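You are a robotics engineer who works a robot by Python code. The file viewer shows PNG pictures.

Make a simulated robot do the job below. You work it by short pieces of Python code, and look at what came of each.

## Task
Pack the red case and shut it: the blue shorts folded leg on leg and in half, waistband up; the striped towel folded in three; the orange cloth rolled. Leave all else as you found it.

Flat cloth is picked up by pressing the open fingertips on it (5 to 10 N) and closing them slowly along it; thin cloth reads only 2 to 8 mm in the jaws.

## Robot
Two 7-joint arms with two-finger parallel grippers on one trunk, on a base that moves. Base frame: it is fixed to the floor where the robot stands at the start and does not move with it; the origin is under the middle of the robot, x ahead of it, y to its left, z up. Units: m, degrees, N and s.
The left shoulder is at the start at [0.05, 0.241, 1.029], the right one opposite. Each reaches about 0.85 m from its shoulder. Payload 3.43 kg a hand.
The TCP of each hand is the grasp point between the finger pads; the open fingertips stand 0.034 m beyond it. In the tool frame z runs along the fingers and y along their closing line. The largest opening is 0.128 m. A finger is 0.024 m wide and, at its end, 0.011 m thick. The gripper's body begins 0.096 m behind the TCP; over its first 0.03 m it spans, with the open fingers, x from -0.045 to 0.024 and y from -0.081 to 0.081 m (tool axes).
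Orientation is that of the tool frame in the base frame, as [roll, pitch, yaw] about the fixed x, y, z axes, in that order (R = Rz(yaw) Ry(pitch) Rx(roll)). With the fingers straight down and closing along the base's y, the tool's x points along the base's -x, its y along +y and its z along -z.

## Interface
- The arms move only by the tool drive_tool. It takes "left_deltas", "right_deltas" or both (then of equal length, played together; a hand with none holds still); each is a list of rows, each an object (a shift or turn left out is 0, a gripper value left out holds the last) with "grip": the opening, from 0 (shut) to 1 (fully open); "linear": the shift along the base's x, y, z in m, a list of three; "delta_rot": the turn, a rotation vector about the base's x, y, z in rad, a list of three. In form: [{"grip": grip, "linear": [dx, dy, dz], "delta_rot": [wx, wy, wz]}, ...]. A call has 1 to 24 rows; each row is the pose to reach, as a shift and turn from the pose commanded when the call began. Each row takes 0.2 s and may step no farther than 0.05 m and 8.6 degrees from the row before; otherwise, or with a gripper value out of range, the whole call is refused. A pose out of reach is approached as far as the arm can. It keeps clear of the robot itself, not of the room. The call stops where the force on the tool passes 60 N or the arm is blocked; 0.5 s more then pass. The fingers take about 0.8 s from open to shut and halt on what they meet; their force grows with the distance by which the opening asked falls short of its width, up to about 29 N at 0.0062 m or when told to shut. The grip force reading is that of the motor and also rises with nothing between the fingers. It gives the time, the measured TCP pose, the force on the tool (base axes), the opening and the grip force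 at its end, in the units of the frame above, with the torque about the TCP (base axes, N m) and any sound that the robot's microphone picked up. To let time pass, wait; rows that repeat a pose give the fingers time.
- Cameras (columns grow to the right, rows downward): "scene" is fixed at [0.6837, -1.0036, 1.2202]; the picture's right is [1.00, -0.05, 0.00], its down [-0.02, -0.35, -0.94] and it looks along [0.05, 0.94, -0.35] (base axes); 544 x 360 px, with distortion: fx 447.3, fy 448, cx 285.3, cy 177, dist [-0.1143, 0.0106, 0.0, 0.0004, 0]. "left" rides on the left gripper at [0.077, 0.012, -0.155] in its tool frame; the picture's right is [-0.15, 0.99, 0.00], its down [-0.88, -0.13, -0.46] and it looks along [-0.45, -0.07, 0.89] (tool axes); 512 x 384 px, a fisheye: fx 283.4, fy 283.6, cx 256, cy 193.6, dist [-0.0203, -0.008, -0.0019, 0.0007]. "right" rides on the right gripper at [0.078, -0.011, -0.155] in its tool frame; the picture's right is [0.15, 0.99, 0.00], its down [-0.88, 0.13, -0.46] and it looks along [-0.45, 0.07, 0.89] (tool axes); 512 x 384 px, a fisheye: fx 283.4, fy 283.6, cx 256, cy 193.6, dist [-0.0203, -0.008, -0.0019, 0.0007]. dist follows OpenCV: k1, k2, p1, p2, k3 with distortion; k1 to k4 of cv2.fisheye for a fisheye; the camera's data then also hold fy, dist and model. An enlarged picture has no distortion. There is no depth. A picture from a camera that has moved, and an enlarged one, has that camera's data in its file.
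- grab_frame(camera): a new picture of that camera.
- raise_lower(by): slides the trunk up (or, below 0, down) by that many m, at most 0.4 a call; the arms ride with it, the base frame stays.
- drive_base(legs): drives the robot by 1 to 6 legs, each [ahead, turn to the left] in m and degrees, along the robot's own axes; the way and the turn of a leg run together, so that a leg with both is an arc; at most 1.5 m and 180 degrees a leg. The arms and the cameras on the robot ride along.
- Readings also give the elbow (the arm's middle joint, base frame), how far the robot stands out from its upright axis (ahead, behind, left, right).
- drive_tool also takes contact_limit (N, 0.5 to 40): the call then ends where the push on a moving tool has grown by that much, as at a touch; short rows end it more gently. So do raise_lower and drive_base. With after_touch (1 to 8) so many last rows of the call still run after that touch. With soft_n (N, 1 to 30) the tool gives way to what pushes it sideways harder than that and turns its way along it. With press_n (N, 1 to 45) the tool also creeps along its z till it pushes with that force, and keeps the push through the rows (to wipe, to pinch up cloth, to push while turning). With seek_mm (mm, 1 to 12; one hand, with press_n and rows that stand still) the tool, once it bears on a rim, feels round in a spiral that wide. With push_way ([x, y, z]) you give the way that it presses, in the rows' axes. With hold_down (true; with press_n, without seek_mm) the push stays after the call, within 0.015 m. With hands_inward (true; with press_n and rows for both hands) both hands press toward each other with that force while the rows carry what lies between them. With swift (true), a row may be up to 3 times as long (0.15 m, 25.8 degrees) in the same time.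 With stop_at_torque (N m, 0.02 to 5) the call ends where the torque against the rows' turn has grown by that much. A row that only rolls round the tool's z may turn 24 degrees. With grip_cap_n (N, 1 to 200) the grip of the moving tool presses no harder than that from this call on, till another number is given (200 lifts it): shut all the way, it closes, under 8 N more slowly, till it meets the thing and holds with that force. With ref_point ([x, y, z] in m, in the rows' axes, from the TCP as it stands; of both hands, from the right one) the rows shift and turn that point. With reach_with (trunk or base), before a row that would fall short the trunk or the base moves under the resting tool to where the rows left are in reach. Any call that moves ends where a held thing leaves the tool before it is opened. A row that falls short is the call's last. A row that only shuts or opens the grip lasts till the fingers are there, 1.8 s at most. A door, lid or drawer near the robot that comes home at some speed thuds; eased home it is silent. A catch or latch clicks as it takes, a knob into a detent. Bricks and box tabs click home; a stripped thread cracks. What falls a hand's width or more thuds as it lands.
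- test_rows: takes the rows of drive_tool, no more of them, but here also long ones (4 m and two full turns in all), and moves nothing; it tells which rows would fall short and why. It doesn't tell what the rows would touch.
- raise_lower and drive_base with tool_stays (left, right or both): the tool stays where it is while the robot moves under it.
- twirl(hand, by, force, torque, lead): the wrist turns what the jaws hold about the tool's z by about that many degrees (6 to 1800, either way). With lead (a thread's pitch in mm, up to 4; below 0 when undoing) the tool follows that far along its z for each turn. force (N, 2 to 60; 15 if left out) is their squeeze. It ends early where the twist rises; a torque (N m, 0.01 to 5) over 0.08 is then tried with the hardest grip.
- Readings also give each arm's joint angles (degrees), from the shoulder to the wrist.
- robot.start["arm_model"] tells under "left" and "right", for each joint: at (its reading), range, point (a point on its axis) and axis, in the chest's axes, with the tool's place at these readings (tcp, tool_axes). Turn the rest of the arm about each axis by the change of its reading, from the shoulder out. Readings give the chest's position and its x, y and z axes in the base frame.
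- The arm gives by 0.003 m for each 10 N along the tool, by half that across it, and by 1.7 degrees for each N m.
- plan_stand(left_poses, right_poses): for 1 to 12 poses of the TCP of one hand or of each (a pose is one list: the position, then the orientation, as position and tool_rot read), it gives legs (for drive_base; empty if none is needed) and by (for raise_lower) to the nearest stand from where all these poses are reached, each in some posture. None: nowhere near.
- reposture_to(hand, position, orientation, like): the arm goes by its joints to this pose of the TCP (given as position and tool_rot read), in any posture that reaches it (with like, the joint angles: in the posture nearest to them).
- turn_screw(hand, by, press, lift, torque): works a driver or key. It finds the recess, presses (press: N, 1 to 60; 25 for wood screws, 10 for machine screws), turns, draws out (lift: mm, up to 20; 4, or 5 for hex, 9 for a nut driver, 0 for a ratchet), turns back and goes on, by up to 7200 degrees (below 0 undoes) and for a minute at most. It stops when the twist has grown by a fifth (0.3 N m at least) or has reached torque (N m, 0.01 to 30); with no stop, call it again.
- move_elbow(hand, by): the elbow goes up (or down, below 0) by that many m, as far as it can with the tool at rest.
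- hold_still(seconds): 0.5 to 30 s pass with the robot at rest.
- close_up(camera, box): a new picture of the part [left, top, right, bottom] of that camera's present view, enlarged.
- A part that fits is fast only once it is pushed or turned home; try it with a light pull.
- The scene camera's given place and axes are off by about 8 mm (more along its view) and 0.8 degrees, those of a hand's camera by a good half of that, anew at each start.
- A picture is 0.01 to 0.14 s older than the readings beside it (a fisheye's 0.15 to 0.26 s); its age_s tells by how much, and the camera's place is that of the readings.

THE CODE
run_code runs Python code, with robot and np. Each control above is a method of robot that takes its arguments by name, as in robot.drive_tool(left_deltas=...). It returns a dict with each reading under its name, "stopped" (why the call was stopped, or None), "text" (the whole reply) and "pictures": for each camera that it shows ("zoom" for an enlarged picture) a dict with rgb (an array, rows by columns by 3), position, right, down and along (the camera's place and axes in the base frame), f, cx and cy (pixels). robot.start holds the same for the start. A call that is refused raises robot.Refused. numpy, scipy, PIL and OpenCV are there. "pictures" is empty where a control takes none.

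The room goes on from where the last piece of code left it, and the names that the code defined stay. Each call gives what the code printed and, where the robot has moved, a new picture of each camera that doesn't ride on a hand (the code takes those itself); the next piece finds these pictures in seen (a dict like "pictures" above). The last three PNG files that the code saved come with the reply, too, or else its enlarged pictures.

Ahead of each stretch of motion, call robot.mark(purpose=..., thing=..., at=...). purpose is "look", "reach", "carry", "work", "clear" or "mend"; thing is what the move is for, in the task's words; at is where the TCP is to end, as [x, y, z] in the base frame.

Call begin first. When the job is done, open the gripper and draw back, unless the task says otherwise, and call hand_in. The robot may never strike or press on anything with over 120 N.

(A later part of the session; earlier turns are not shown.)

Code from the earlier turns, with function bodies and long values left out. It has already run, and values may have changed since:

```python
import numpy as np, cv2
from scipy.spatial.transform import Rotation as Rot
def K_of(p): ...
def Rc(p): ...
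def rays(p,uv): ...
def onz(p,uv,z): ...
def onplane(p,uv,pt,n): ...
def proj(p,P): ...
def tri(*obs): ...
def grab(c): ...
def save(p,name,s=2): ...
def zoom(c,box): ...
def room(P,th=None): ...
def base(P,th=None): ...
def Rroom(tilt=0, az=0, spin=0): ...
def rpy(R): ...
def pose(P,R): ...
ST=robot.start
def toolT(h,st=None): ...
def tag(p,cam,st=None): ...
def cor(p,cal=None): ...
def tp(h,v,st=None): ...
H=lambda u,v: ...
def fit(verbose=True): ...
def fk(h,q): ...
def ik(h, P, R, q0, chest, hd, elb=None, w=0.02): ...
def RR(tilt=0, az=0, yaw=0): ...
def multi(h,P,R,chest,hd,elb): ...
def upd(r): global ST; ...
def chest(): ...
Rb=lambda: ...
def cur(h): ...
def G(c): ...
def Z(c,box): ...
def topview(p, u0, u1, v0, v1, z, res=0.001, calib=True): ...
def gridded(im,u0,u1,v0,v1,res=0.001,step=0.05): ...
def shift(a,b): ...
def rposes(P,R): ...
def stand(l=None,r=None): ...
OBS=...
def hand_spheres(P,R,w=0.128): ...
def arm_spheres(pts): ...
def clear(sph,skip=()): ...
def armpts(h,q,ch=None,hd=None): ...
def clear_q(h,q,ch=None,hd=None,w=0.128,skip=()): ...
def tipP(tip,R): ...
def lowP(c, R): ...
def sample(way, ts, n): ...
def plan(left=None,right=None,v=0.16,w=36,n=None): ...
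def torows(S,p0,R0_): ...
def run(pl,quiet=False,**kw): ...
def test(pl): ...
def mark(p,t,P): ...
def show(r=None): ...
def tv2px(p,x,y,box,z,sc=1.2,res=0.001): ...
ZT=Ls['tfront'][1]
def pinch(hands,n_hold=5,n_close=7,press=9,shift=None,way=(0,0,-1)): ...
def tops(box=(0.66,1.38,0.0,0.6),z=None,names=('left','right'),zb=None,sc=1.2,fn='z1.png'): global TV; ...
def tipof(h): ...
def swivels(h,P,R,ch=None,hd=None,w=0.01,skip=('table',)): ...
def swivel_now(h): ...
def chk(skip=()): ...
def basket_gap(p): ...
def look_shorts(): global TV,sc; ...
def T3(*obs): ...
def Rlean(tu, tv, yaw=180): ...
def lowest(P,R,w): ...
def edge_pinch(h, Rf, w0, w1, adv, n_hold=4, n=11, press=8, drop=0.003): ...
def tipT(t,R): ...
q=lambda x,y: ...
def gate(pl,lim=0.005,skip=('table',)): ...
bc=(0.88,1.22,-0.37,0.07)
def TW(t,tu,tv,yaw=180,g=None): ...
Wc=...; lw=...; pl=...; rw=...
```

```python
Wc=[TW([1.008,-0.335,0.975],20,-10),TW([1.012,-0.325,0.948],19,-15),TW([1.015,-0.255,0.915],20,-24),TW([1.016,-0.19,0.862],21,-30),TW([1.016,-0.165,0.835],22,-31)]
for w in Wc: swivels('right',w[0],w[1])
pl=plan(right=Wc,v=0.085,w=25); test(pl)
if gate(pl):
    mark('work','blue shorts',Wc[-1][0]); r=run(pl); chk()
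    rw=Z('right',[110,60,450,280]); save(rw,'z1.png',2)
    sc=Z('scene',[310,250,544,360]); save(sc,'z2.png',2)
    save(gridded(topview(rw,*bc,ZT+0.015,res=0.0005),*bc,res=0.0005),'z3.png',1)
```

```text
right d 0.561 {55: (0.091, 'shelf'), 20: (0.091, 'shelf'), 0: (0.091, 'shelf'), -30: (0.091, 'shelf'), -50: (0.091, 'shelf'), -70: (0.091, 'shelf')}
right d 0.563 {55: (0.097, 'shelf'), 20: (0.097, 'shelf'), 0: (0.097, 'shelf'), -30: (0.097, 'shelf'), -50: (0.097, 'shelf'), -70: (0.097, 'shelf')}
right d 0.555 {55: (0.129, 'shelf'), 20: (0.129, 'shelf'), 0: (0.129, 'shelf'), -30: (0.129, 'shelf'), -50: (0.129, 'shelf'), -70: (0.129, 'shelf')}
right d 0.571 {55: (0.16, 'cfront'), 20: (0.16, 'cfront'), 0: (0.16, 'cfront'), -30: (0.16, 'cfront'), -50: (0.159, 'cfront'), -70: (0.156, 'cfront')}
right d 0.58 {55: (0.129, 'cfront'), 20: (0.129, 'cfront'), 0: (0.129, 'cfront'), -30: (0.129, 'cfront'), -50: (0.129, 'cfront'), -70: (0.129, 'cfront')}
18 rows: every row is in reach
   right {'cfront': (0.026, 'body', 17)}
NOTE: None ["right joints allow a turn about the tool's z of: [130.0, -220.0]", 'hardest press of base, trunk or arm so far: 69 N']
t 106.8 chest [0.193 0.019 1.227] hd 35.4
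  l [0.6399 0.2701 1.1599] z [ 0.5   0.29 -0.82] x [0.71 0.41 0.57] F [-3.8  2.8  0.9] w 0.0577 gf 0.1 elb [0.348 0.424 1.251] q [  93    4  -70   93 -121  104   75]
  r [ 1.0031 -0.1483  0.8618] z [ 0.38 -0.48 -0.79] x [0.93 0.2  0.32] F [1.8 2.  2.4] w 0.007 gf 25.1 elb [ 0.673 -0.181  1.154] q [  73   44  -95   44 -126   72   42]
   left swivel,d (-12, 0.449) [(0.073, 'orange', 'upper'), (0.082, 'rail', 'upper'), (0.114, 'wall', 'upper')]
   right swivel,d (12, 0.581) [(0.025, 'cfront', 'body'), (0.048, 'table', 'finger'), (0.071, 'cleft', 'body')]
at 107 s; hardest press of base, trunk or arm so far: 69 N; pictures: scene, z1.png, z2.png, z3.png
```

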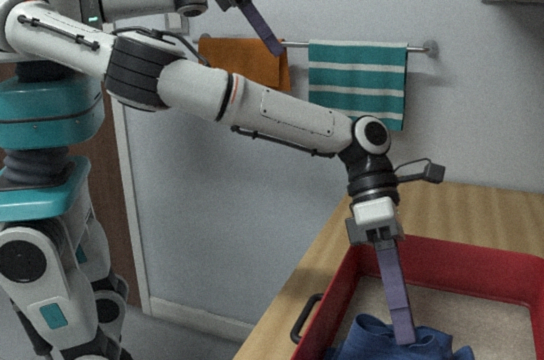

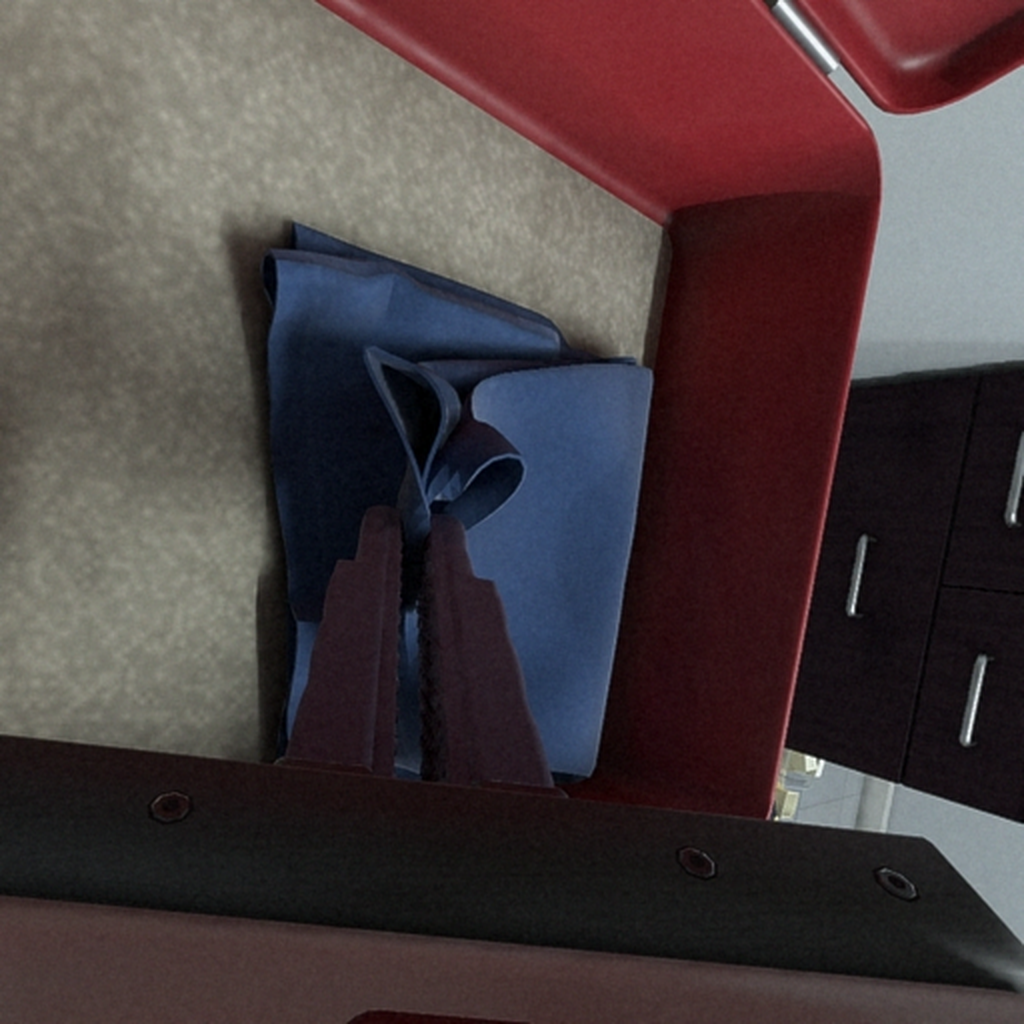

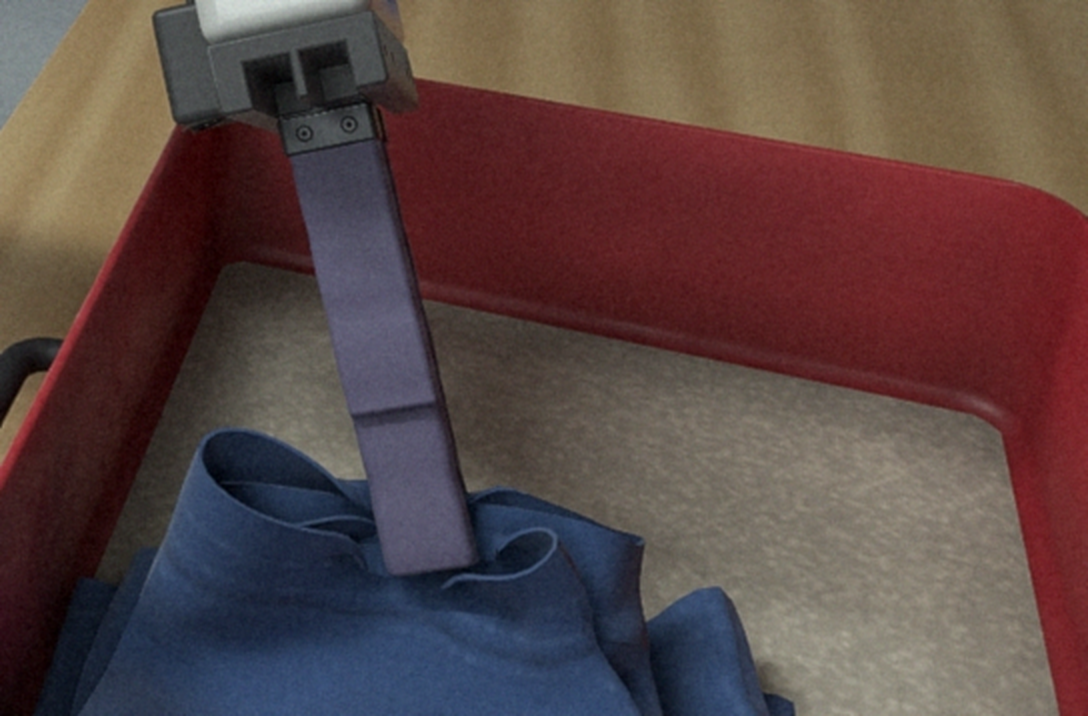

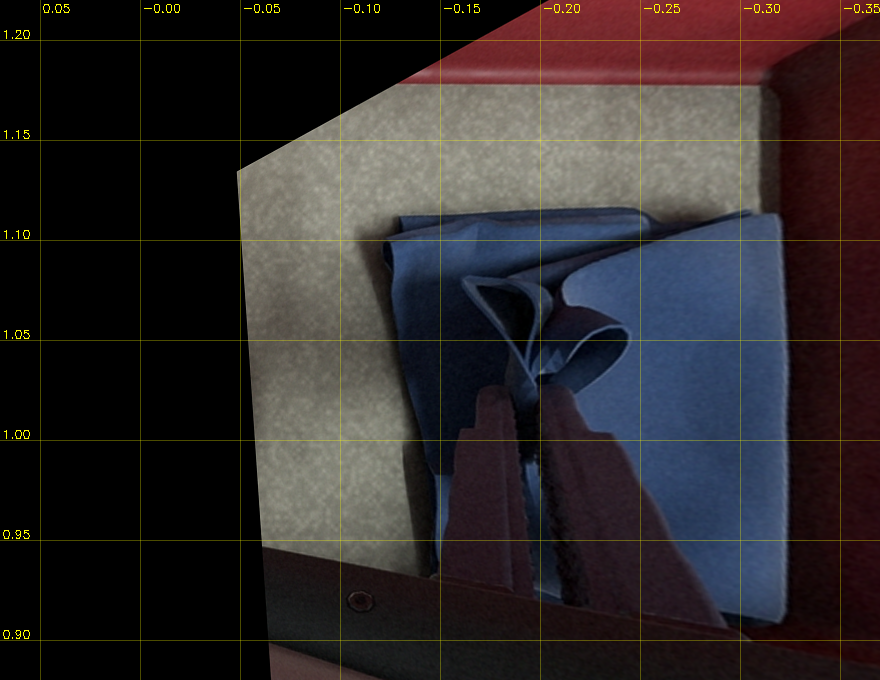

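```python
Wc=[TW([1.014,-0.142,0.819],22,-38,g=0),TW([1.014,-0.138,0.819],22,-38,g=0.22),TW([1.008,-0.105,0.835],22,-36,g=0.28),TW([0.99,-0.09,0.92],22,-18,g=0.35)]
for w in Wc: swivels('right',w[0],w[1])
pl=plan(right=Wc[:1],v=0.06,w=20); test(pl)
if gate(pl):
    r=run(pl,quiet=True)
    pl=plan(right=Wc[1:],v=0.08,w=25,n=12)
    if gate(pl):
        mark('clear','blue shorts',Wc[-1][0]); r=run(pl); chk()
        rw=Z('right',[200,60,480,280]); save(rw,'z1.png',2)
        sc=Z('scene',[310,290,470,360]); save(sc,'z2.png',2)
        save(gridded(topview(rw,*bc,ZT+0.015,res=0.0005),*bc,res=0.0005),'z3.png',1)
```

```text
right d 0.601 {55: (0.096, 'cfront'), 20: (0.096, 'cfront'), 0: (0.096, 'cfront'), -30: (0.096, 'cfront'), -50: (0.096, 'cfront'), -70: (0.096, 'cfront')}
right d 0.602 {55: (0.095, 'cleft'), 20: (0.095, 'cleft'), 0: (0.095, 'cleft'), -30: (0.095, 'cleft'), -50: (0.095, 'cleft'), -70: (0.095, 'cleft')}
right d 0.597 {55: (0.115, 'cleft'), 20: (0.115, 'cleft'), 0: (0.115, 'cleft'), -30: (0.115, 'cleft'), -50: (0.115, 'cleft'), -70: (0.115, 'cleft')}
right d 0.538 {55: (0.147, 'shelf'), 20: (0.147, 'shelf'), 0: (0.147, 'shelf'), -30: (0.147, 'shelf'), -50: (0.147, 'shelf'), -70: (0.147, 'shelf')}
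3 rows: every row is in reach
   right {'cfront': (0.01, 'body', 2), 'table': (0.033, 'finger', 2), 'cleft': (0.028, 'body', 2)}
NOTE: None ["right joints allow a turn about the tool's z of: [130.0, -220.0]", 'hardest press of base, trunk or arm so far: 69 N']
t 111.1 chest [0.193 0.019 1.226] hd 35.4
  l [0.6398 0.2699 1.16  ] z [ 0.5   0.29 -0.82] x [0.71 0.41 0.57] F [-2.4  2.5  0.6] w 0.0577 gf 0.0 elb [0.348 0.424 1.251] q [  93    4  -70   93 -121  104   75]
  r [ 0.9779 -0.0804  0.9504] z [ 0.38 -0.29 -0.88] x [0.93 0.11 0.36] F [-0.2  1.1  2.8] w 0.0449 gf 0.0 elb [ 0.674 -0.218  1.201] q [  83   52  -92   64 -119   80   49]
   left swivel,d (-12, 0.449) [(0.072, 'orange', 'upper'), (0.081, 'rail', 'upper'), (0.114, 'wall', 'upper')]
   right swivel,d (4, 0.539) [(0.085, 'cfront', 'finger'), (0.1, 'cleft', 'finger'), (0.13, 'table', 'finger')]
at 111 s; hardest press of base, trunk or arm so far: 69 N; pictures: scene, z1.png, z2.png, z3.png
```

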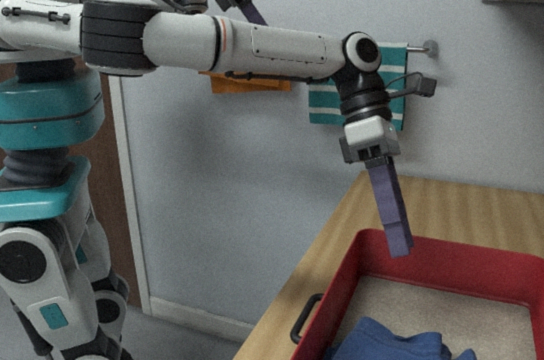

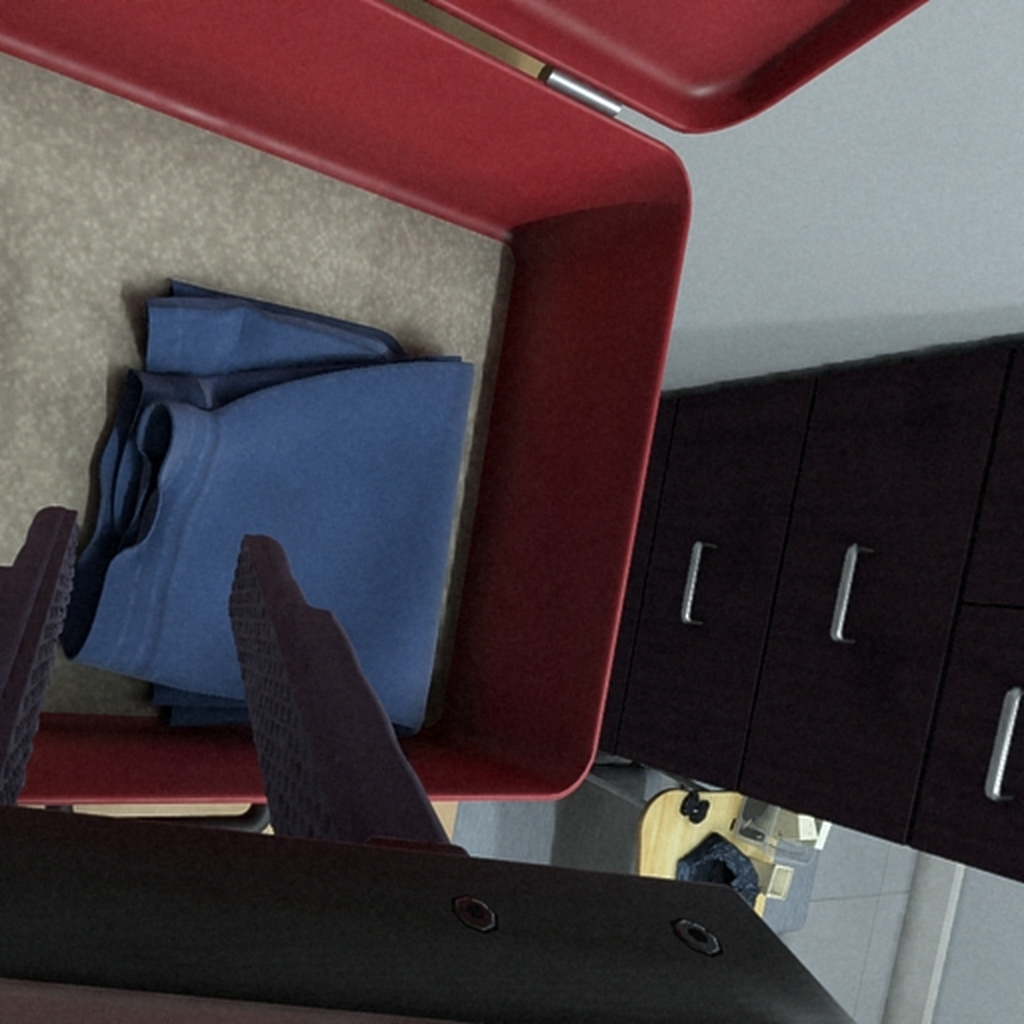

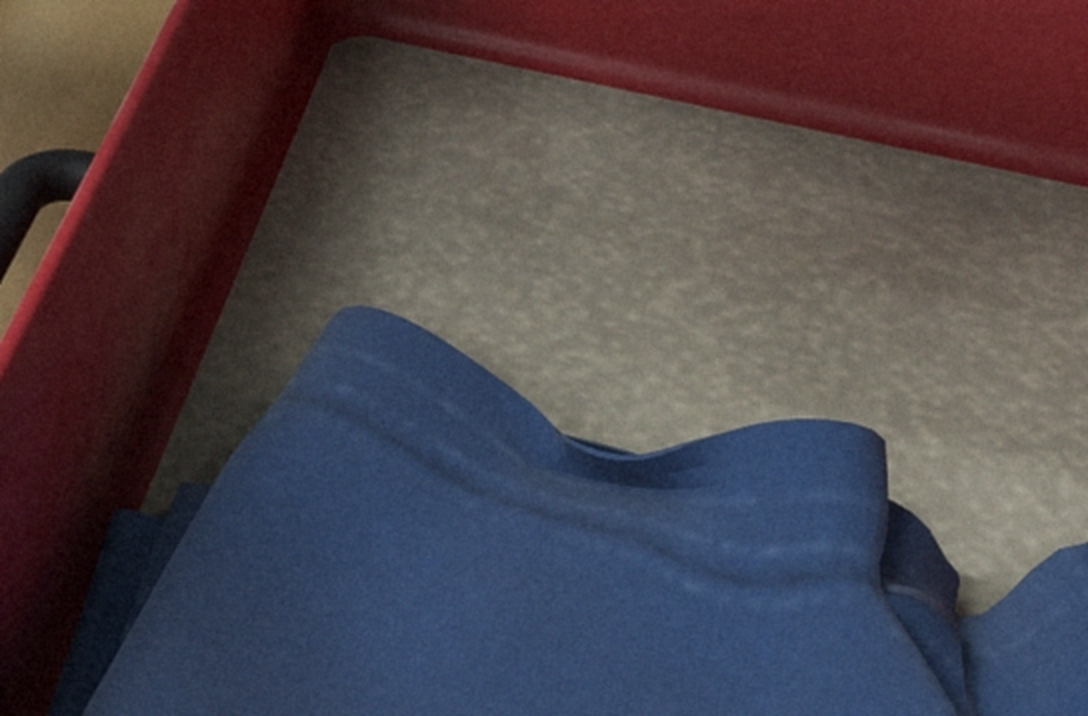

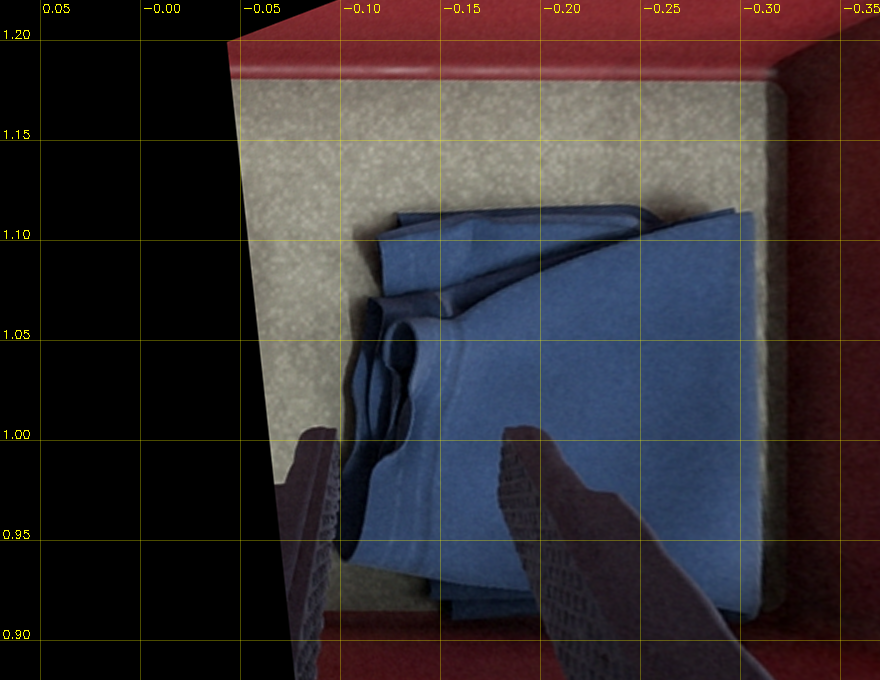

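```python
Rn=Rlean(20,0,180); Pn=lowP([0.978,-0.155,0.803],Rn)
pl=plan(right=[(Pn+[0,0.01,0.05],Rn,0.33),(Pn,Rn,0.33)],v=0.09,w=25)
if gate(pl):
    mark('work','blue shorts',Pn); r=run(pl)
    rw=Z('right',[130,60,430,280]); save(rw,'z1.png',1.6)
    sc=Z('scene',[310,290,470,360]); save(sc,'z2.png',1.6)
```

```text
NOTE: None ["right joints allow a turn about the tool's z of: [130.0, -210.0]", 'hardest press of base, trunk or arm so far: 69 N']
t 113.1 chest [0.193 0.019 1.226] hd 35.4
  l [0.6399 0.27   1.1599] z [ 0.5   0.29 -0.82] x [0.71 0.41 0.57] F [-2.2  2.9 -0.3] w 0.0577 gf 0.1 elb [0.348 0.424 1.251] q [  93    4  -70   93 -121  104   75]
  r [ 0.9779 -0.1543  0.8387] z [ 0.34  0.   -0.94] x [ 0.94 -0.    0.34] F [0.4 2.7 3.5] w 0.0429 gf 0.0 elb [ 0.646 -0.282  1.165] q [  67   63  -87   59 -102   53   37]
at 113 s; hardest press of base, trunk or arm so far: 69 N; pictures: scene, z1.png, z2.png
```

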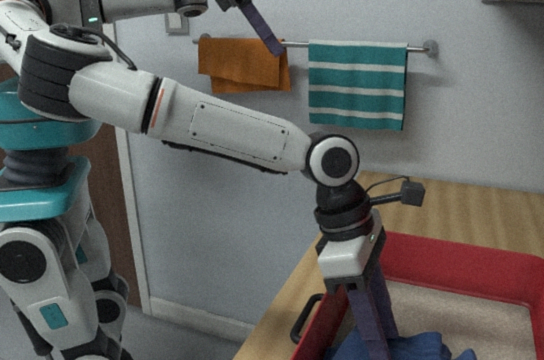

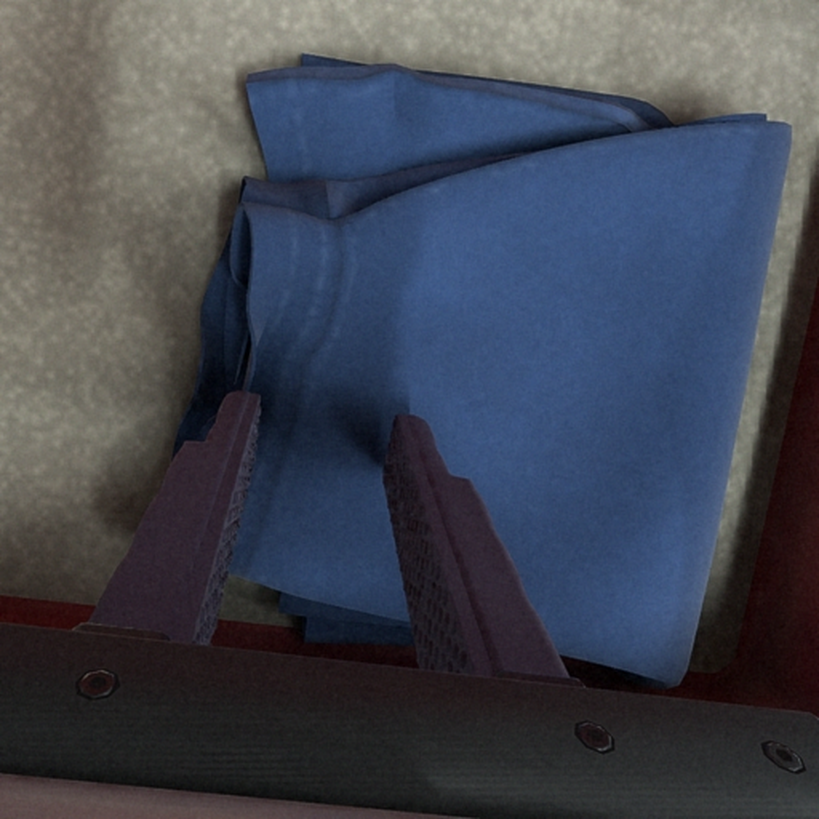

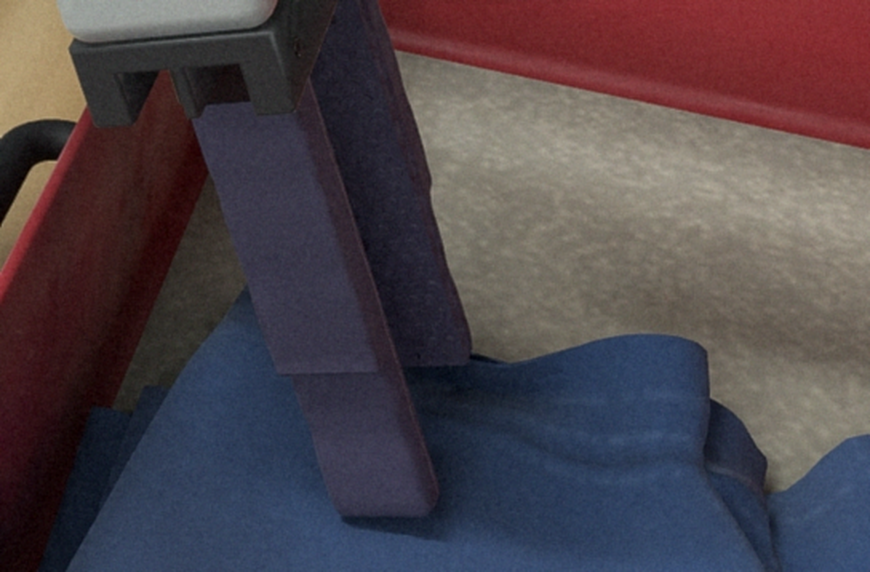

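```python
pl=plan(right=[(Pn+[0,-0.002,-0.0055],Rn),(Pn+[0,-0.027,-0.0055],Rn)],v=0.03)
mark('work','blue shorts',Pn+[0,-0.027,-0.0055]); r=run(pl)
pl=plan(right=[(Pn+[0,-0.027,0.03],Rn),(Pn+[-0.02,0.03,0.13],Rn,0.36)],v=0.12)
if gate(pl):
    mark('clear','blue shorts',pl['right'][-1][0]); r=run(pl)
    rw=Z('right',[160,60,440,280]); save(rw,'z1.png',2)
    sc=Z('scene',[310,290,470,360]); save(sc,'z2.png',1.6)
    save(gridded(topview(rw,*bc,ZT+0.015,res=0.0005),*bc,res=0.0005),'z3.png',1)
```

```text
NOTE: None ["right joints allow a turn about the tool's z of: [140.0, -200.0]", 'hardest press of base, trunk or arm so far: 69 N']
t 114.5 chest [0.193 0.019 1.226] hd 35.4
  l [0.6398 0.2699 1.16  ] z [ 0.5   0.29 -0.82] x [0.71 0.41 0.57] F [-2.6  3.2  0.3] w 0.0577 gf 0.1 elb [0.348 0.424 1.251] q [  93    4  -70   93 -121  104   75]
  r [ 0.9776 -0.1826  0.8337] z [ 0.34  0.   -0.94] x [ 0.94 -0.    0.34] F [-0.9  2.5  2.5] w 0.0429 gf 0.5 elb [ 0.64  -0.294  1.165] q [  65   65  -86   58 -100   51   33]
NOTE: None ["right joints allow a turn about the tool's z of: [130.0, -210.0]", 'hardest press of base, trunk or arm so far: 69 N']
t 117.0 chest [0.193 0.019 1.226] hd 35.4
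  l [0.6399 0.27   1.16  ] z [ 0.5   0.29 -0.82] x [0.71 0.41 0.57] F [-2.9  3.6  0.7] w 0.0577 gf 0.1 elb [0.348 0.424 1.251] q [  93    4  -70   93 -121  104   75]
  r [ 0.9572 -0.1252  0.9694] z [ 0.35  0.   -0.94] x [0.94 0.   0.35] F [0.6 2.5 1.6] w 0.046 gf 0.0 elb [ 0.638 -0.309  1.209] q [  82   70  -85   76 -106   72   44]
at 117 s; hardest press of base, trunk or arm so far: 69 N; pictures: scene, z1.png, z2.png, z3.png
```

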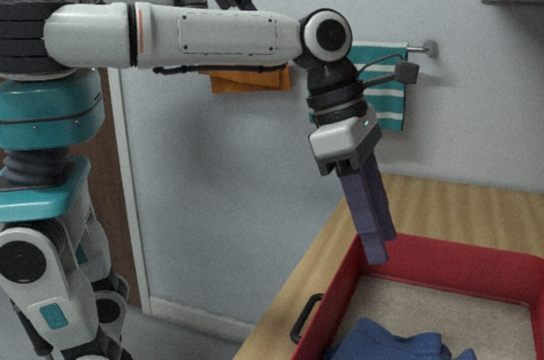

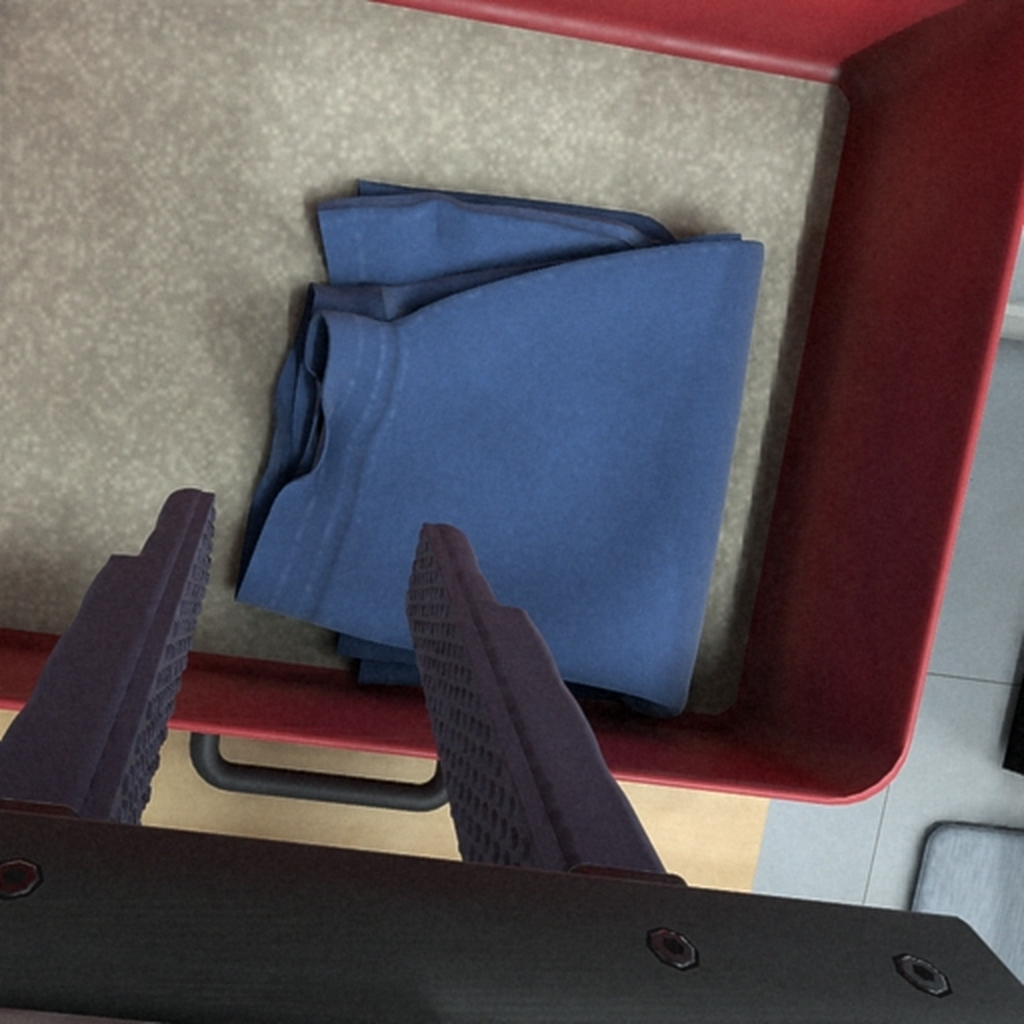

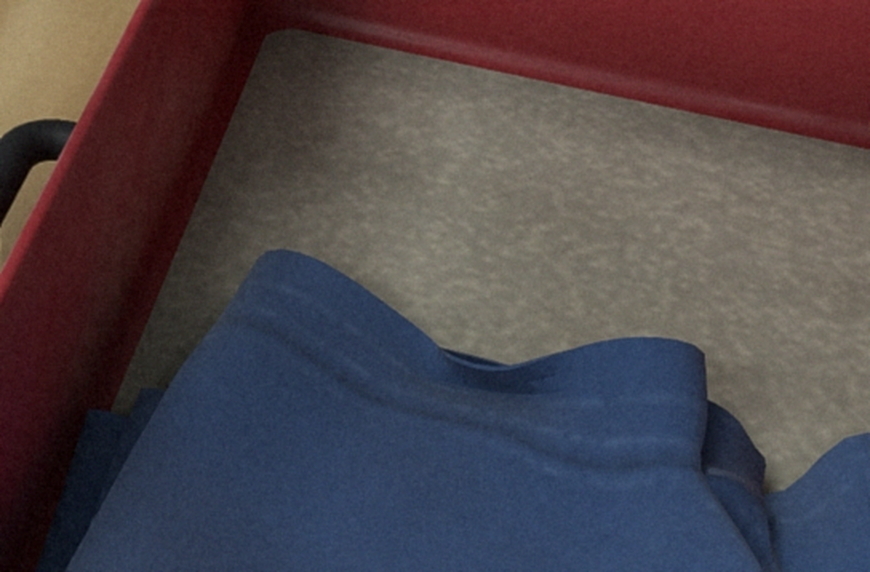

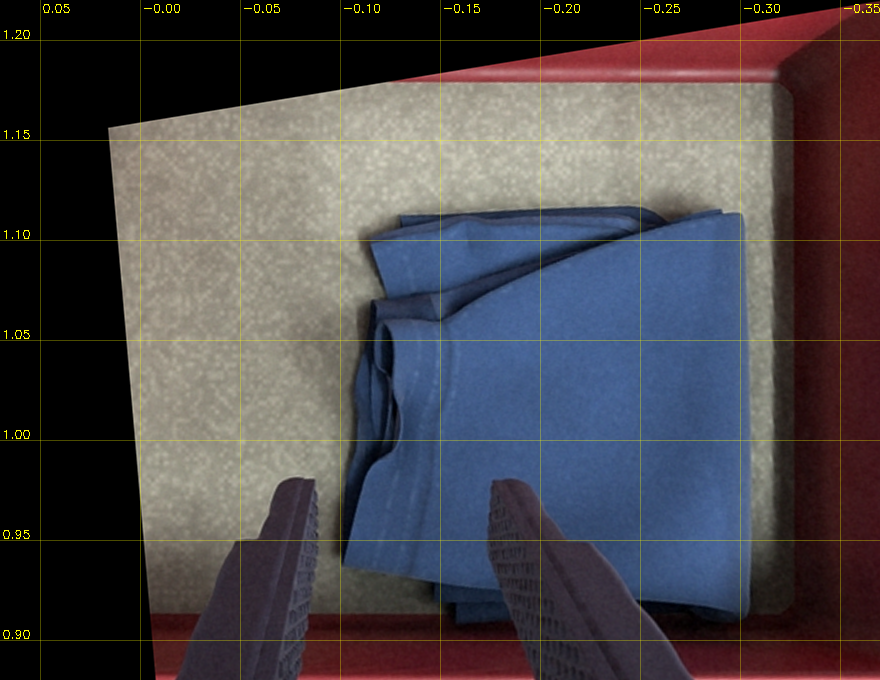

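```python
Rn=Rlean(16,0,180); P0=lowP([0.958,-0.078,0.786],Rn); P1=lowP([0.958,-0.129,0.786],Rn)
pl=plan(right=[(P0+[0,0,0.05],Rn,0.0),(P0,Rn,0.0)],v=0.10,w=25); test(pl)
if gate(pl):
    mark('mend','blue shorts',P1); r=run(pl,quiet=True); print(room(ST['right_force']))
    if ST['right_force'][2]<9 and not r['stopped']:
        r=run(plan(right=[(P1,Rn,0.0)],v=0.045))
        rw=Z('right',[160,60,440,280]); save(rw,'z1.png',2)
        sc=Z('scene',[310,290,470,360]); save(sc,'z2.png',1.6)
        save(gridded(topview(rw,*bc,ZT+0.015,res=0.0005),*bc,res=0.0005),'z3.png',1)
```

```text
8 rows: every row is in reach
   right {'cfront': (0.026, 'finger', 7), 'table': (0.008, 'finger', 7)}
[[0.194  2.4985 3.1   ]]
NOTE: None ["right joints allow a turn about the tool's z of: [130.0, -210.0]", 'hardest press of base, trunk or arm so far: 69 N']
t 120.8 chest [0.193 0.019 1.226] hd 35.4
  l [0.6398 0.2701 1.16  ] z [ 0.5   0.29 -0.82] x [0.71 0.41 0.57] F [-3.1  2.5  0.2] w 0.0577 gf 0.1 elb [0.348 0.424 1.251] q [  93    4  -70   93 -121  104   75]
  r [ 0.961  -0.1286  0.8222] z [ 0.28 -0.   -0.96] x [ 0.96 -0.    0.28] F [0.1 3.2 2.5] w 0.0 gf 23.0 elb [ 0.651 -0.267  1.155] q [  66   60  -86   58 -102   56   39]
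at 121 s; hardest press of base, trunk or arm so far: 69 N; pictures: scene, z1.png, z2.png, z3.png
```

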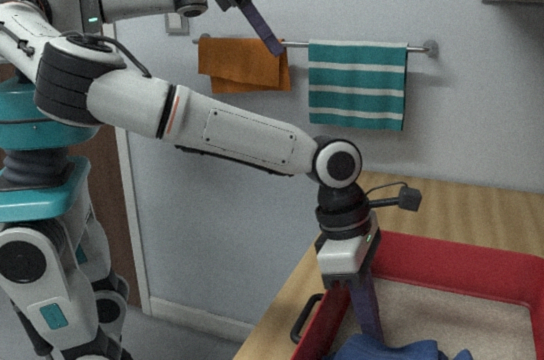

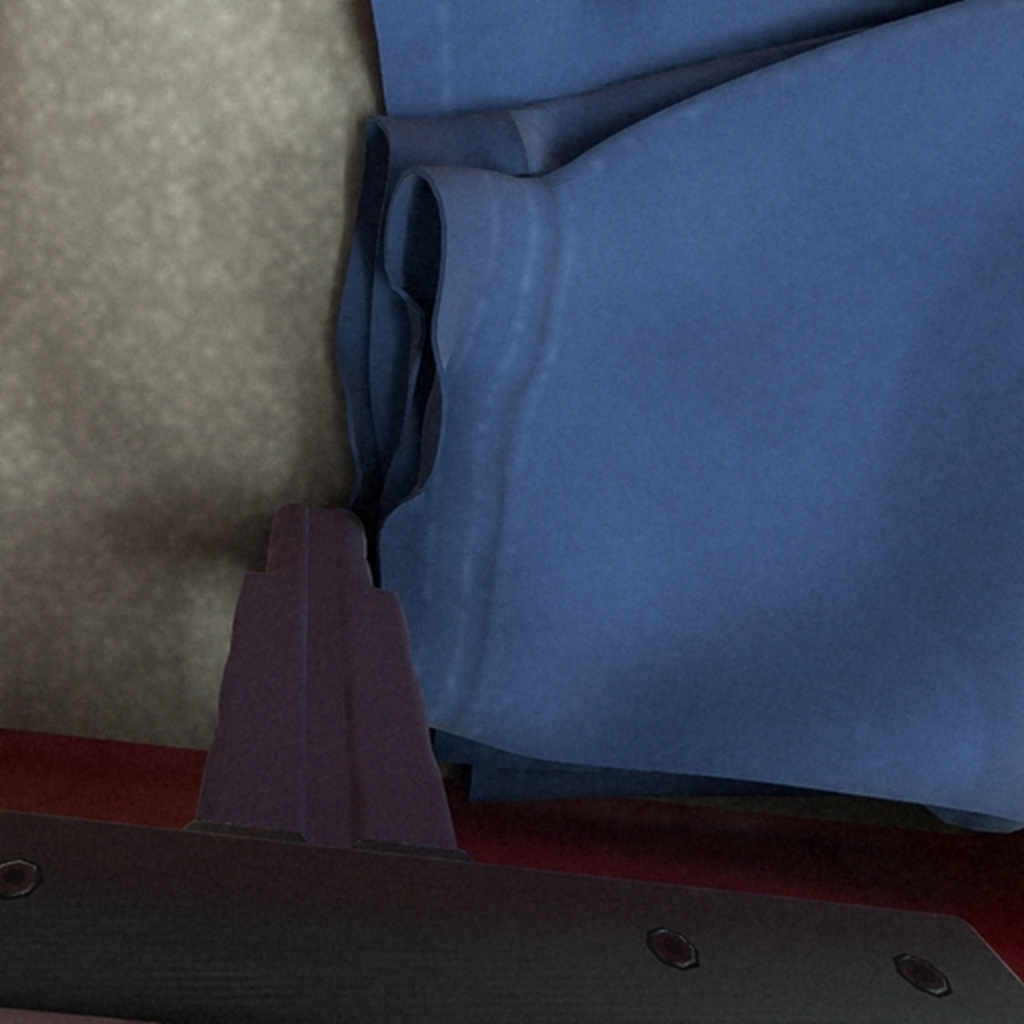

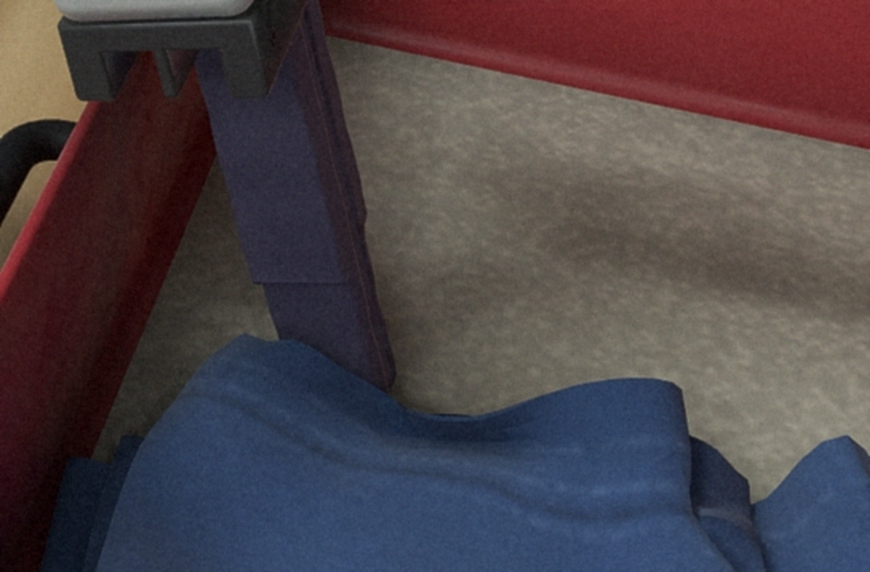

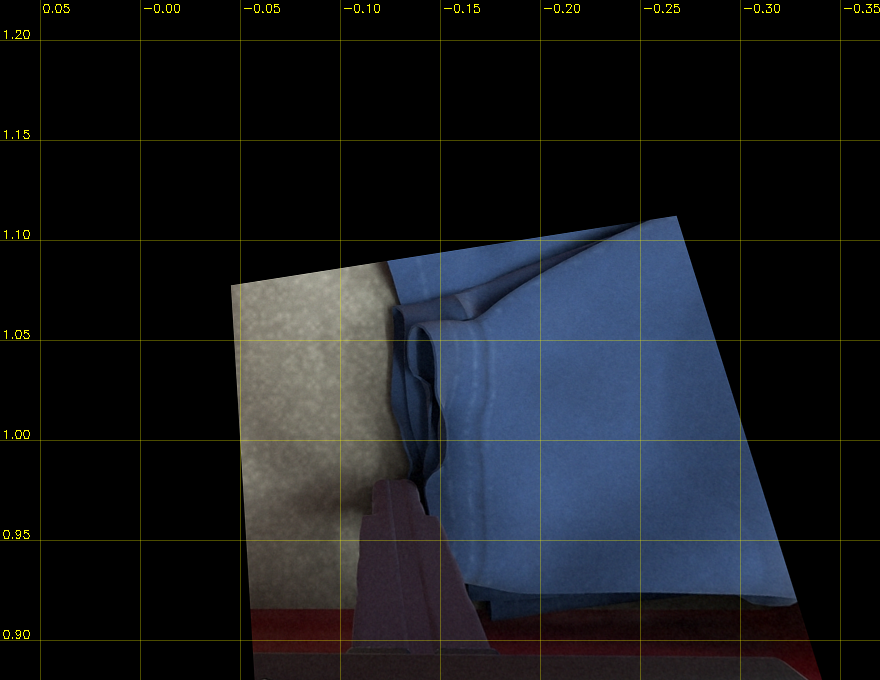

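```python
Rn2=Rlean(22,10,180)
pl=plan(right=[(P1+[0,0.018,0.012],Rn,0.0),(P1+[-0.005,0.04,0.10],Rlean(18,3,180),0.15),(np.array([0.92,-0.02,1.03]),Rn2,0.35)],v=0.14,w=25)
if gate(pl):
    mark('clear','blue shorts',pl['right'][-1][0]); r=run(pl)
    rw=Z('right',[230,60,450,250]); save(gridded(topview(rw,*bc,ZT+0.015,res=0.0005),*bc,res=0.0005),'z3.png',1)
RAIL=np.array([0.509,1.129])
def railpose(uc,al,be,depth,side=0.0):
    # jaws astride the rail at uc; tips 'depth' past the rail's axis; side: jaws' middle off the axis toward the upper finger
    R=Rlean(al,be,180); e=np.array([0,np.sin(np.radians(be)),-np.cos(np.radians(be))]); n=np.array([0,np.cos(np.radians(be)),np.sin(np.radians(be))])
    tip=np.array([uc+0.02*np.tan(np.radians(al)),RAIL[0],RAIL[1]])+e*depth+n*side
    return tip-0.034*R[:,2],R
def geo(h,P,R,ch,hd,sw):
    C=Rot.from_euler('z',hd,degrees=True).as_matrix(); sh=ch+C@np.array([0.05,0.241 if h=='left' else -0.241,0]); wr=P-0.236*R[:,2]
    d=np.linalg.norm(wr-sh); e=(wr-sh)/d; off=np.sqrt(max(0.3057**2-d*d/4,0)); out=np.cross([0,0,1],e); out/=np.linalg.norm(out); up=np.cross(e,out)
    sg=1 if h=='left' else -1
    el=(sh+wr)/2+off*(np.cos(np.radians(sw))*out*sg+np.sin(np.radians(sw))*up)
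    ua=(el-sh)/np.linalg.norm(el-sh); q2=np.degrees(np.arcsin(sg*(C.T@ua)[1])); fa=(wr-el)/np.linalg.norm(wr-el)
    return d,q2,np.degrees(np.arccos(fa@R[:,2])),np.array([sh,sh,sh,el,el,wr,wr])
def mutual(A,B):
    a=np.array([s[0] for s in A]);b=np.array([s[0] for s in B]); D=np.linalg.norm(a[:,None]-b[None],axis=2)-np.array([s[1] for s in A])[:,None]-np.array([s[1] for s in B])[None]; return D.min()
res=[]
for bv in(0.019,0.06,0.10,0.14):
  for back in (0,0.04):
    bu=0.193+0.15*(bv-0.019)-back; ch=np.array([bu,bv,1.226])
    for h_ in(25,30,35,40,45):
      for be in(45,55,65,75):
        for aL,aR in((10,10),(15,10),(15,15),(20,15),(20,20),(25,20),(25,25),(30,25)):
            m=[]
            for h,uc,al in(('left',0.69,aL),('right',0.862,aR)):
                for dep in(0.0,0.05):
                    P,R=railpose(uc,al,be,dep); d,q2,q6,pts=geo(h,P,R,ch,h_,-8); m+=[0.605-d,(q2+21)/500]
                    if h=='left' and m[-2]>0: m.append(clear(arm_spheres(pts))[0][0]-0.01)
            if min(m)>0: res.append((round(min(m),3),bv,back,h_,be,aL,aR))
for bv in(0.019,0.06,0.10,0.14): print(sorted([r for r in res if r[1]==bv],reverse=True)[:10])
for aL,aR in((10,10),(15,15),(20,15),(20,20)): print(aL,aR,mutual(hand_spheres(*railpose(0.69,aL,60,0.02),0.05),hand_spheres(*railpose(0.862,aR,60,0.02),0.05)))
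```

```text
NOTE: None ["right joints allow a turn about the tool's z of: [110.0, -230.0]", 'hardest press of base, trunk or arm so far: 69 N']
t 123.1 chest [0.193 0.019 1.227] hd 35.4
  l [0.6399 0.27   1.16  ] z [ 0.5   0.29 -0.82] x [0.71 0.41 0.57] F [-3.4  3.3  0.2] w 0.0577 gf 0.2 elb [0.348 0.424 1.251] q [  93    4  -70   93 -121  104   75]
  r [ 0.9199 -0.0206  1.0305] z [ 0.38  0.16 -0.91] x [ 0.93 -0.06  0.37] F [-0.7  3.   2.1] w 0.0445 gf 0.2 elb [ 0.647 -0.295  1.217] q [  84   67  -79   88 -106   75   59]
[(np.float64(0.024), 0.019, 0, 45, 65, 25, 25), (np.float64(0.024), 0.019, 0, 45, 65, 25, 20), (np.float64(0.022), 0.019, 0, 45, 75, 25, 25), (np.float64(0.022), 0.019, 0, 45, 75, 25, 20), (0.02, 0.019, 0, 45, 65, 30, 25), (np.float64(0.017), 0.019, 0, 45, 55, 30, 25), (np.float64(0.017), 0.019, 0, 45, 55, 25, 25), (0.015, 0.019, 0, 45, 75, 30, 25), (np.float64(0.015), 0.019, 0, 45, 65, 20, 20), (np.float64(0.015), 0.019, 0, 45, 65, 20, 15)]
[(np.float64(0.026), 0.06, 0, 45, 45, 25, 25), (np.float64(0.026), 0.06, 0, 45, 45, 25, 20), (0.02, 0.06, 0, 45, 45, 30, 25), (0.019, 0.06, 0, 45, 55, 25, 25), (0.019, 0.06, 0, 45, 55, 25, 20), (np.float64(0.018), 0.06, 0.04, 40, 65, 25, 25), (np.float64(0.017), 0.06, 0, 45, 45, 20, 20), (np.float64(0.017), 0.06, 0, 45, 45, 20, 15), (np.float64(0.016), 0.06, 0.04, 45, 55, 30, 25), (np.float64(0.015), 0.06, 0, 40, 65, 15, 15)]
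[(np.float64(0.021), 0.1, 0.04, 40, 45, 25, 25), (0.021, 0.1, 0, 45, 45, 25, 25), (0.021, 0.1, 0, 45, 45, 25, 20), (0.02, 0.1, 0, 40, 45, 20, 20), (0.02, 0.1, 0, 40, 45, 20, 15), (0.019, 0.1, 0.04, 40, 45, 30, 25), (np.float64(0.018), 0.1, 0, 40, 45, 15, 15), (np.float64(0.016), 0.1, 0, 40, 45, 15, 10), (np.float64(0.015), 0.1, 0.04, 45, 45, 30, 25), (0.015, 0.1, 0, 45, 45, 30, 25)]
[(np.float64(0.017), 0.14, 0, 35, 45, 10, 10), (np.float64(0.014), 0.14, 0.04, 40, 45, 25, 25), (np.float64(0.014), 0.14, 0.04, 40, 45, 25, 20), (0.014, 0.14, 0.04, 35, 45, 20, 20), (np.float64(0.011), 0.14, 0, 40, 45, 15, 15), (np.float64(0.011), 0.14, 0, 40, 45, 15, 10), (np.float64(0.011), 0.14, 0, 35, 55, 10, 10), (np.float64(0.01), 0.14, 0.04, 35, 45, 20, 15), (np.float64(0.01), 0.14, 0.04, 35, 45, 15, 15), (0.01, 0.14, 0, 30, 55, 10, 10)]
10 10 0.02357557182006044
15 15 0.019140551350483273
20 15 0.03503907378556763
20 20 0.015498081148273342
at 123 s; hardest press of base, trunk or arm so far: 69 N; pictures: scene, z3.png
```

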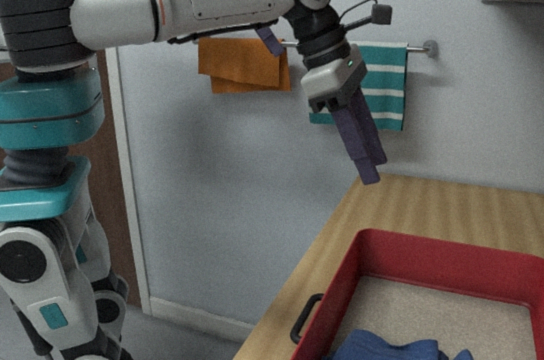

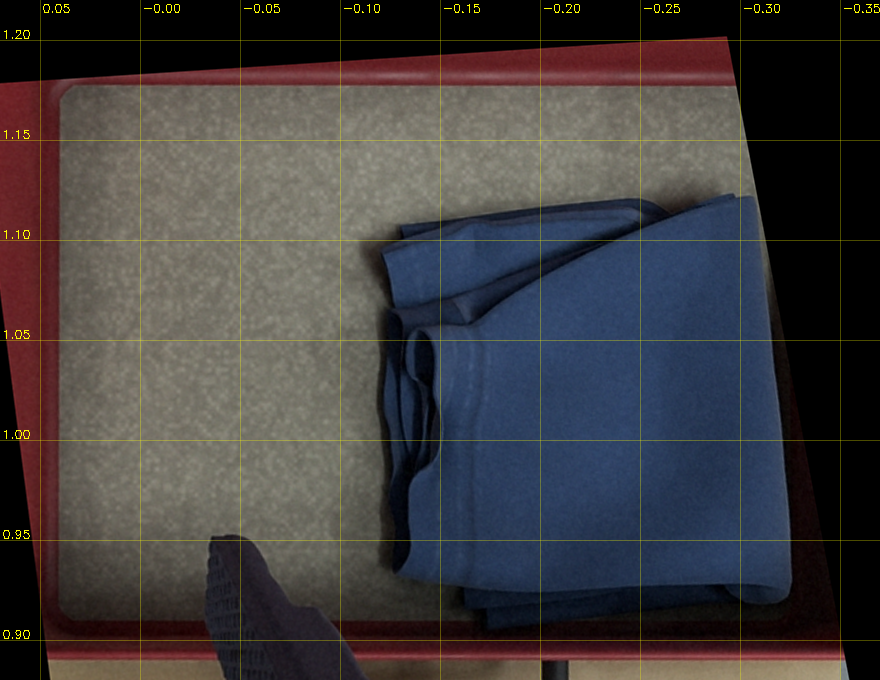

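```python
OBS['orange']=([0.315,0.49,0.975],[0.595,0.53,1.147])
c,hd=chest(); print(clear_q('left',ST['left_joint angles'],c,45,0.058),clear_q('right',ST['right_joint angles'],c,45,0.05))
BE=62; AL={'left':21,'right':17}; UC={'left':0.688,'right':0.864}
EE=np.array([0,np.sin(np.radians(BE)),-np.cos(np.radians(BE))]); NN=np.array([0,np.cos(np.radians(BE)),np.sin(np.radians(BE))])
for h in UC:
    for dep in(-0.04,0.015,0.05):
        P,R=railpose(UC[h],AL[h],BE,dep,-0.012); d,q2,q6,pts=geo(h,P,R,c,45.5,-8); print(h,dep,round(d,3),round(q2),round(q6),clear(arm_spheres(pts))[:1],clear(hand_spheres(P,R,0.055),skip=('towel',))[:2])
print(mutual(hand_spheres(*railpose(UC['left'],AL['left'],BE,0.02),0.05),hand_spheres(*railpose(UC['right'],AL['right'],BE,0.02),0.05)))
mark('reach','striped towel',railpose(UC['left'],AL['left'],BE,-0.04)[0])
show(robot.drive_base(legs=[[0,10.2]])); chk()
W={h:railpose(UC[h],AL[h],BE,-0.045,-0.005) for h in UC}
pl=plan(left=[([0.64,0.38,1.165],Rlean(24,45,186),0.45),(*W['left'],0.45)],right=[([0.88,0.30,1.13],Rlean(18,42,180),0.45),(*W['right'],0.45)],v=0.15,w=30)
test(pl); print([round(mutual(hand_spheres(*a[:2],0.058),hand_spheres(*b[:2],0.058)),3) for a,b in zip(pl['left'],pl['right'])])
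c,hd=chest(); print([clear(arm_spheres(geo('left',p,R,c,hd,-12)[3]))[0] for p,R,g in pl['left'][::2]])
```

```text
[(0.068, 'orange', 'upper'), (0.072, 'rail', 'upper'), (0.094, 'wall', 'upper')] [(0.108, 'shelf', 'cam'), (0.118, 'cleft', 'finger'), (0.123, 'cfront', 'finger')]
left -0.04 0.544 -16 94 [(0.087, 'orange', 'upper')] [(0.028, 'rail', 'finger'), (0.087, 'orange', 'finger')]
left 0.015 0.547 -12 88 [(0.064, 'orange', 'upper')] [(-0.002, 'rail', 'finger'), (0.055, 'wall', 'finger')]
left 0.05 0.552 -10 83 [(0.052, 'orange', 'upper')] [(-0.007, 'rail', 'finger'), (0.024, 'wall', 'finger')]
right -0.04 0.529 33 34 [(0.206, 'shelf', 'fore')] [(0.028, 'rail', 'finger'), (0.104, 'wall', 'finger')]
right 0.015 0.562 23 30 [(0.17, 'towel', 'fore')] [(-0.002, 'rail', 'finger'), (0.055, 'wall', 'finger')]
right 0.05 0.584 15 29 [(0.135, 'towel', 'fore')] [(-0.006, 'rail', 'finger'), (0.024, 'wall', 'finger')]
0.034453277890168346
NOTE: None ['hardest press of base, trunk or arm so far: 69 N']
t 124.5 chest [0.193 0.019 1.227] hd 45.5
  l [0.5889 0.3456 1.16  ] z [ 0.44  0.37 -0.82] x [0.63 0.53 0.57] F [-3.4  2.   0.2] w 0.0577 gf 0.1 elb [0.274 0.445 1.251] q [  93    4  -70   93 -121  104   75]
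  r [0.9151 0.1086 1.0301] z [ 0.34  0.23 -0.91] x [0.92 0.1  0.37] F [-0.6  3.   3. ] w 0.0445 gf 0.0 elb [ 0.695 -0.21   1.217] q [  84   67  -79   88 -106   75   59]
   left swivel,d (-12, 0.449) [(0.069, 'orange', 'upper'), (0.072, 'rail', 'upper'), (0.093, 'wall', 'upper')]
   right swivel,d (-6, 0.467) [(0.107, 'shelf', 'cam'), (0.121, 'cleft', 'finger'), (0.127, 'cfront', 'finger')]
14 rows: every row is in reach
   left {'rail': (0.037, 'finger', 13), 'towel': (0.028, 'finger', 13)}
   right {'towel': (0.028, 'finger', 13), 'rail': (0.037, 'finger', 13)}
[np.float64(0.232), np.float64(0.218), np.float64(0.204), np.float64(0.192), np.float64(0.184), np.float64(0.176), np.float64(0.152), np.float64(0.134), np.float64(0.119), np.float64(0.098), np.float64(0.078), np.float64(0.06), np.float64(0.046), np.float64(0.034)]
[(0.07, 'orange', 'upper'), (0.071, 'orange', 'upper'), (0.073, 'orange', 'upper'), (0.075, 'orange', 'upper'), (0.075, 'orange', 'upper'), (0.08, 'orange', 'upper'), (0.084, 'orange', 'upper')]
at 125 s; hardest press of base, trunk or arm so far: 69 N; pictures: scene
```

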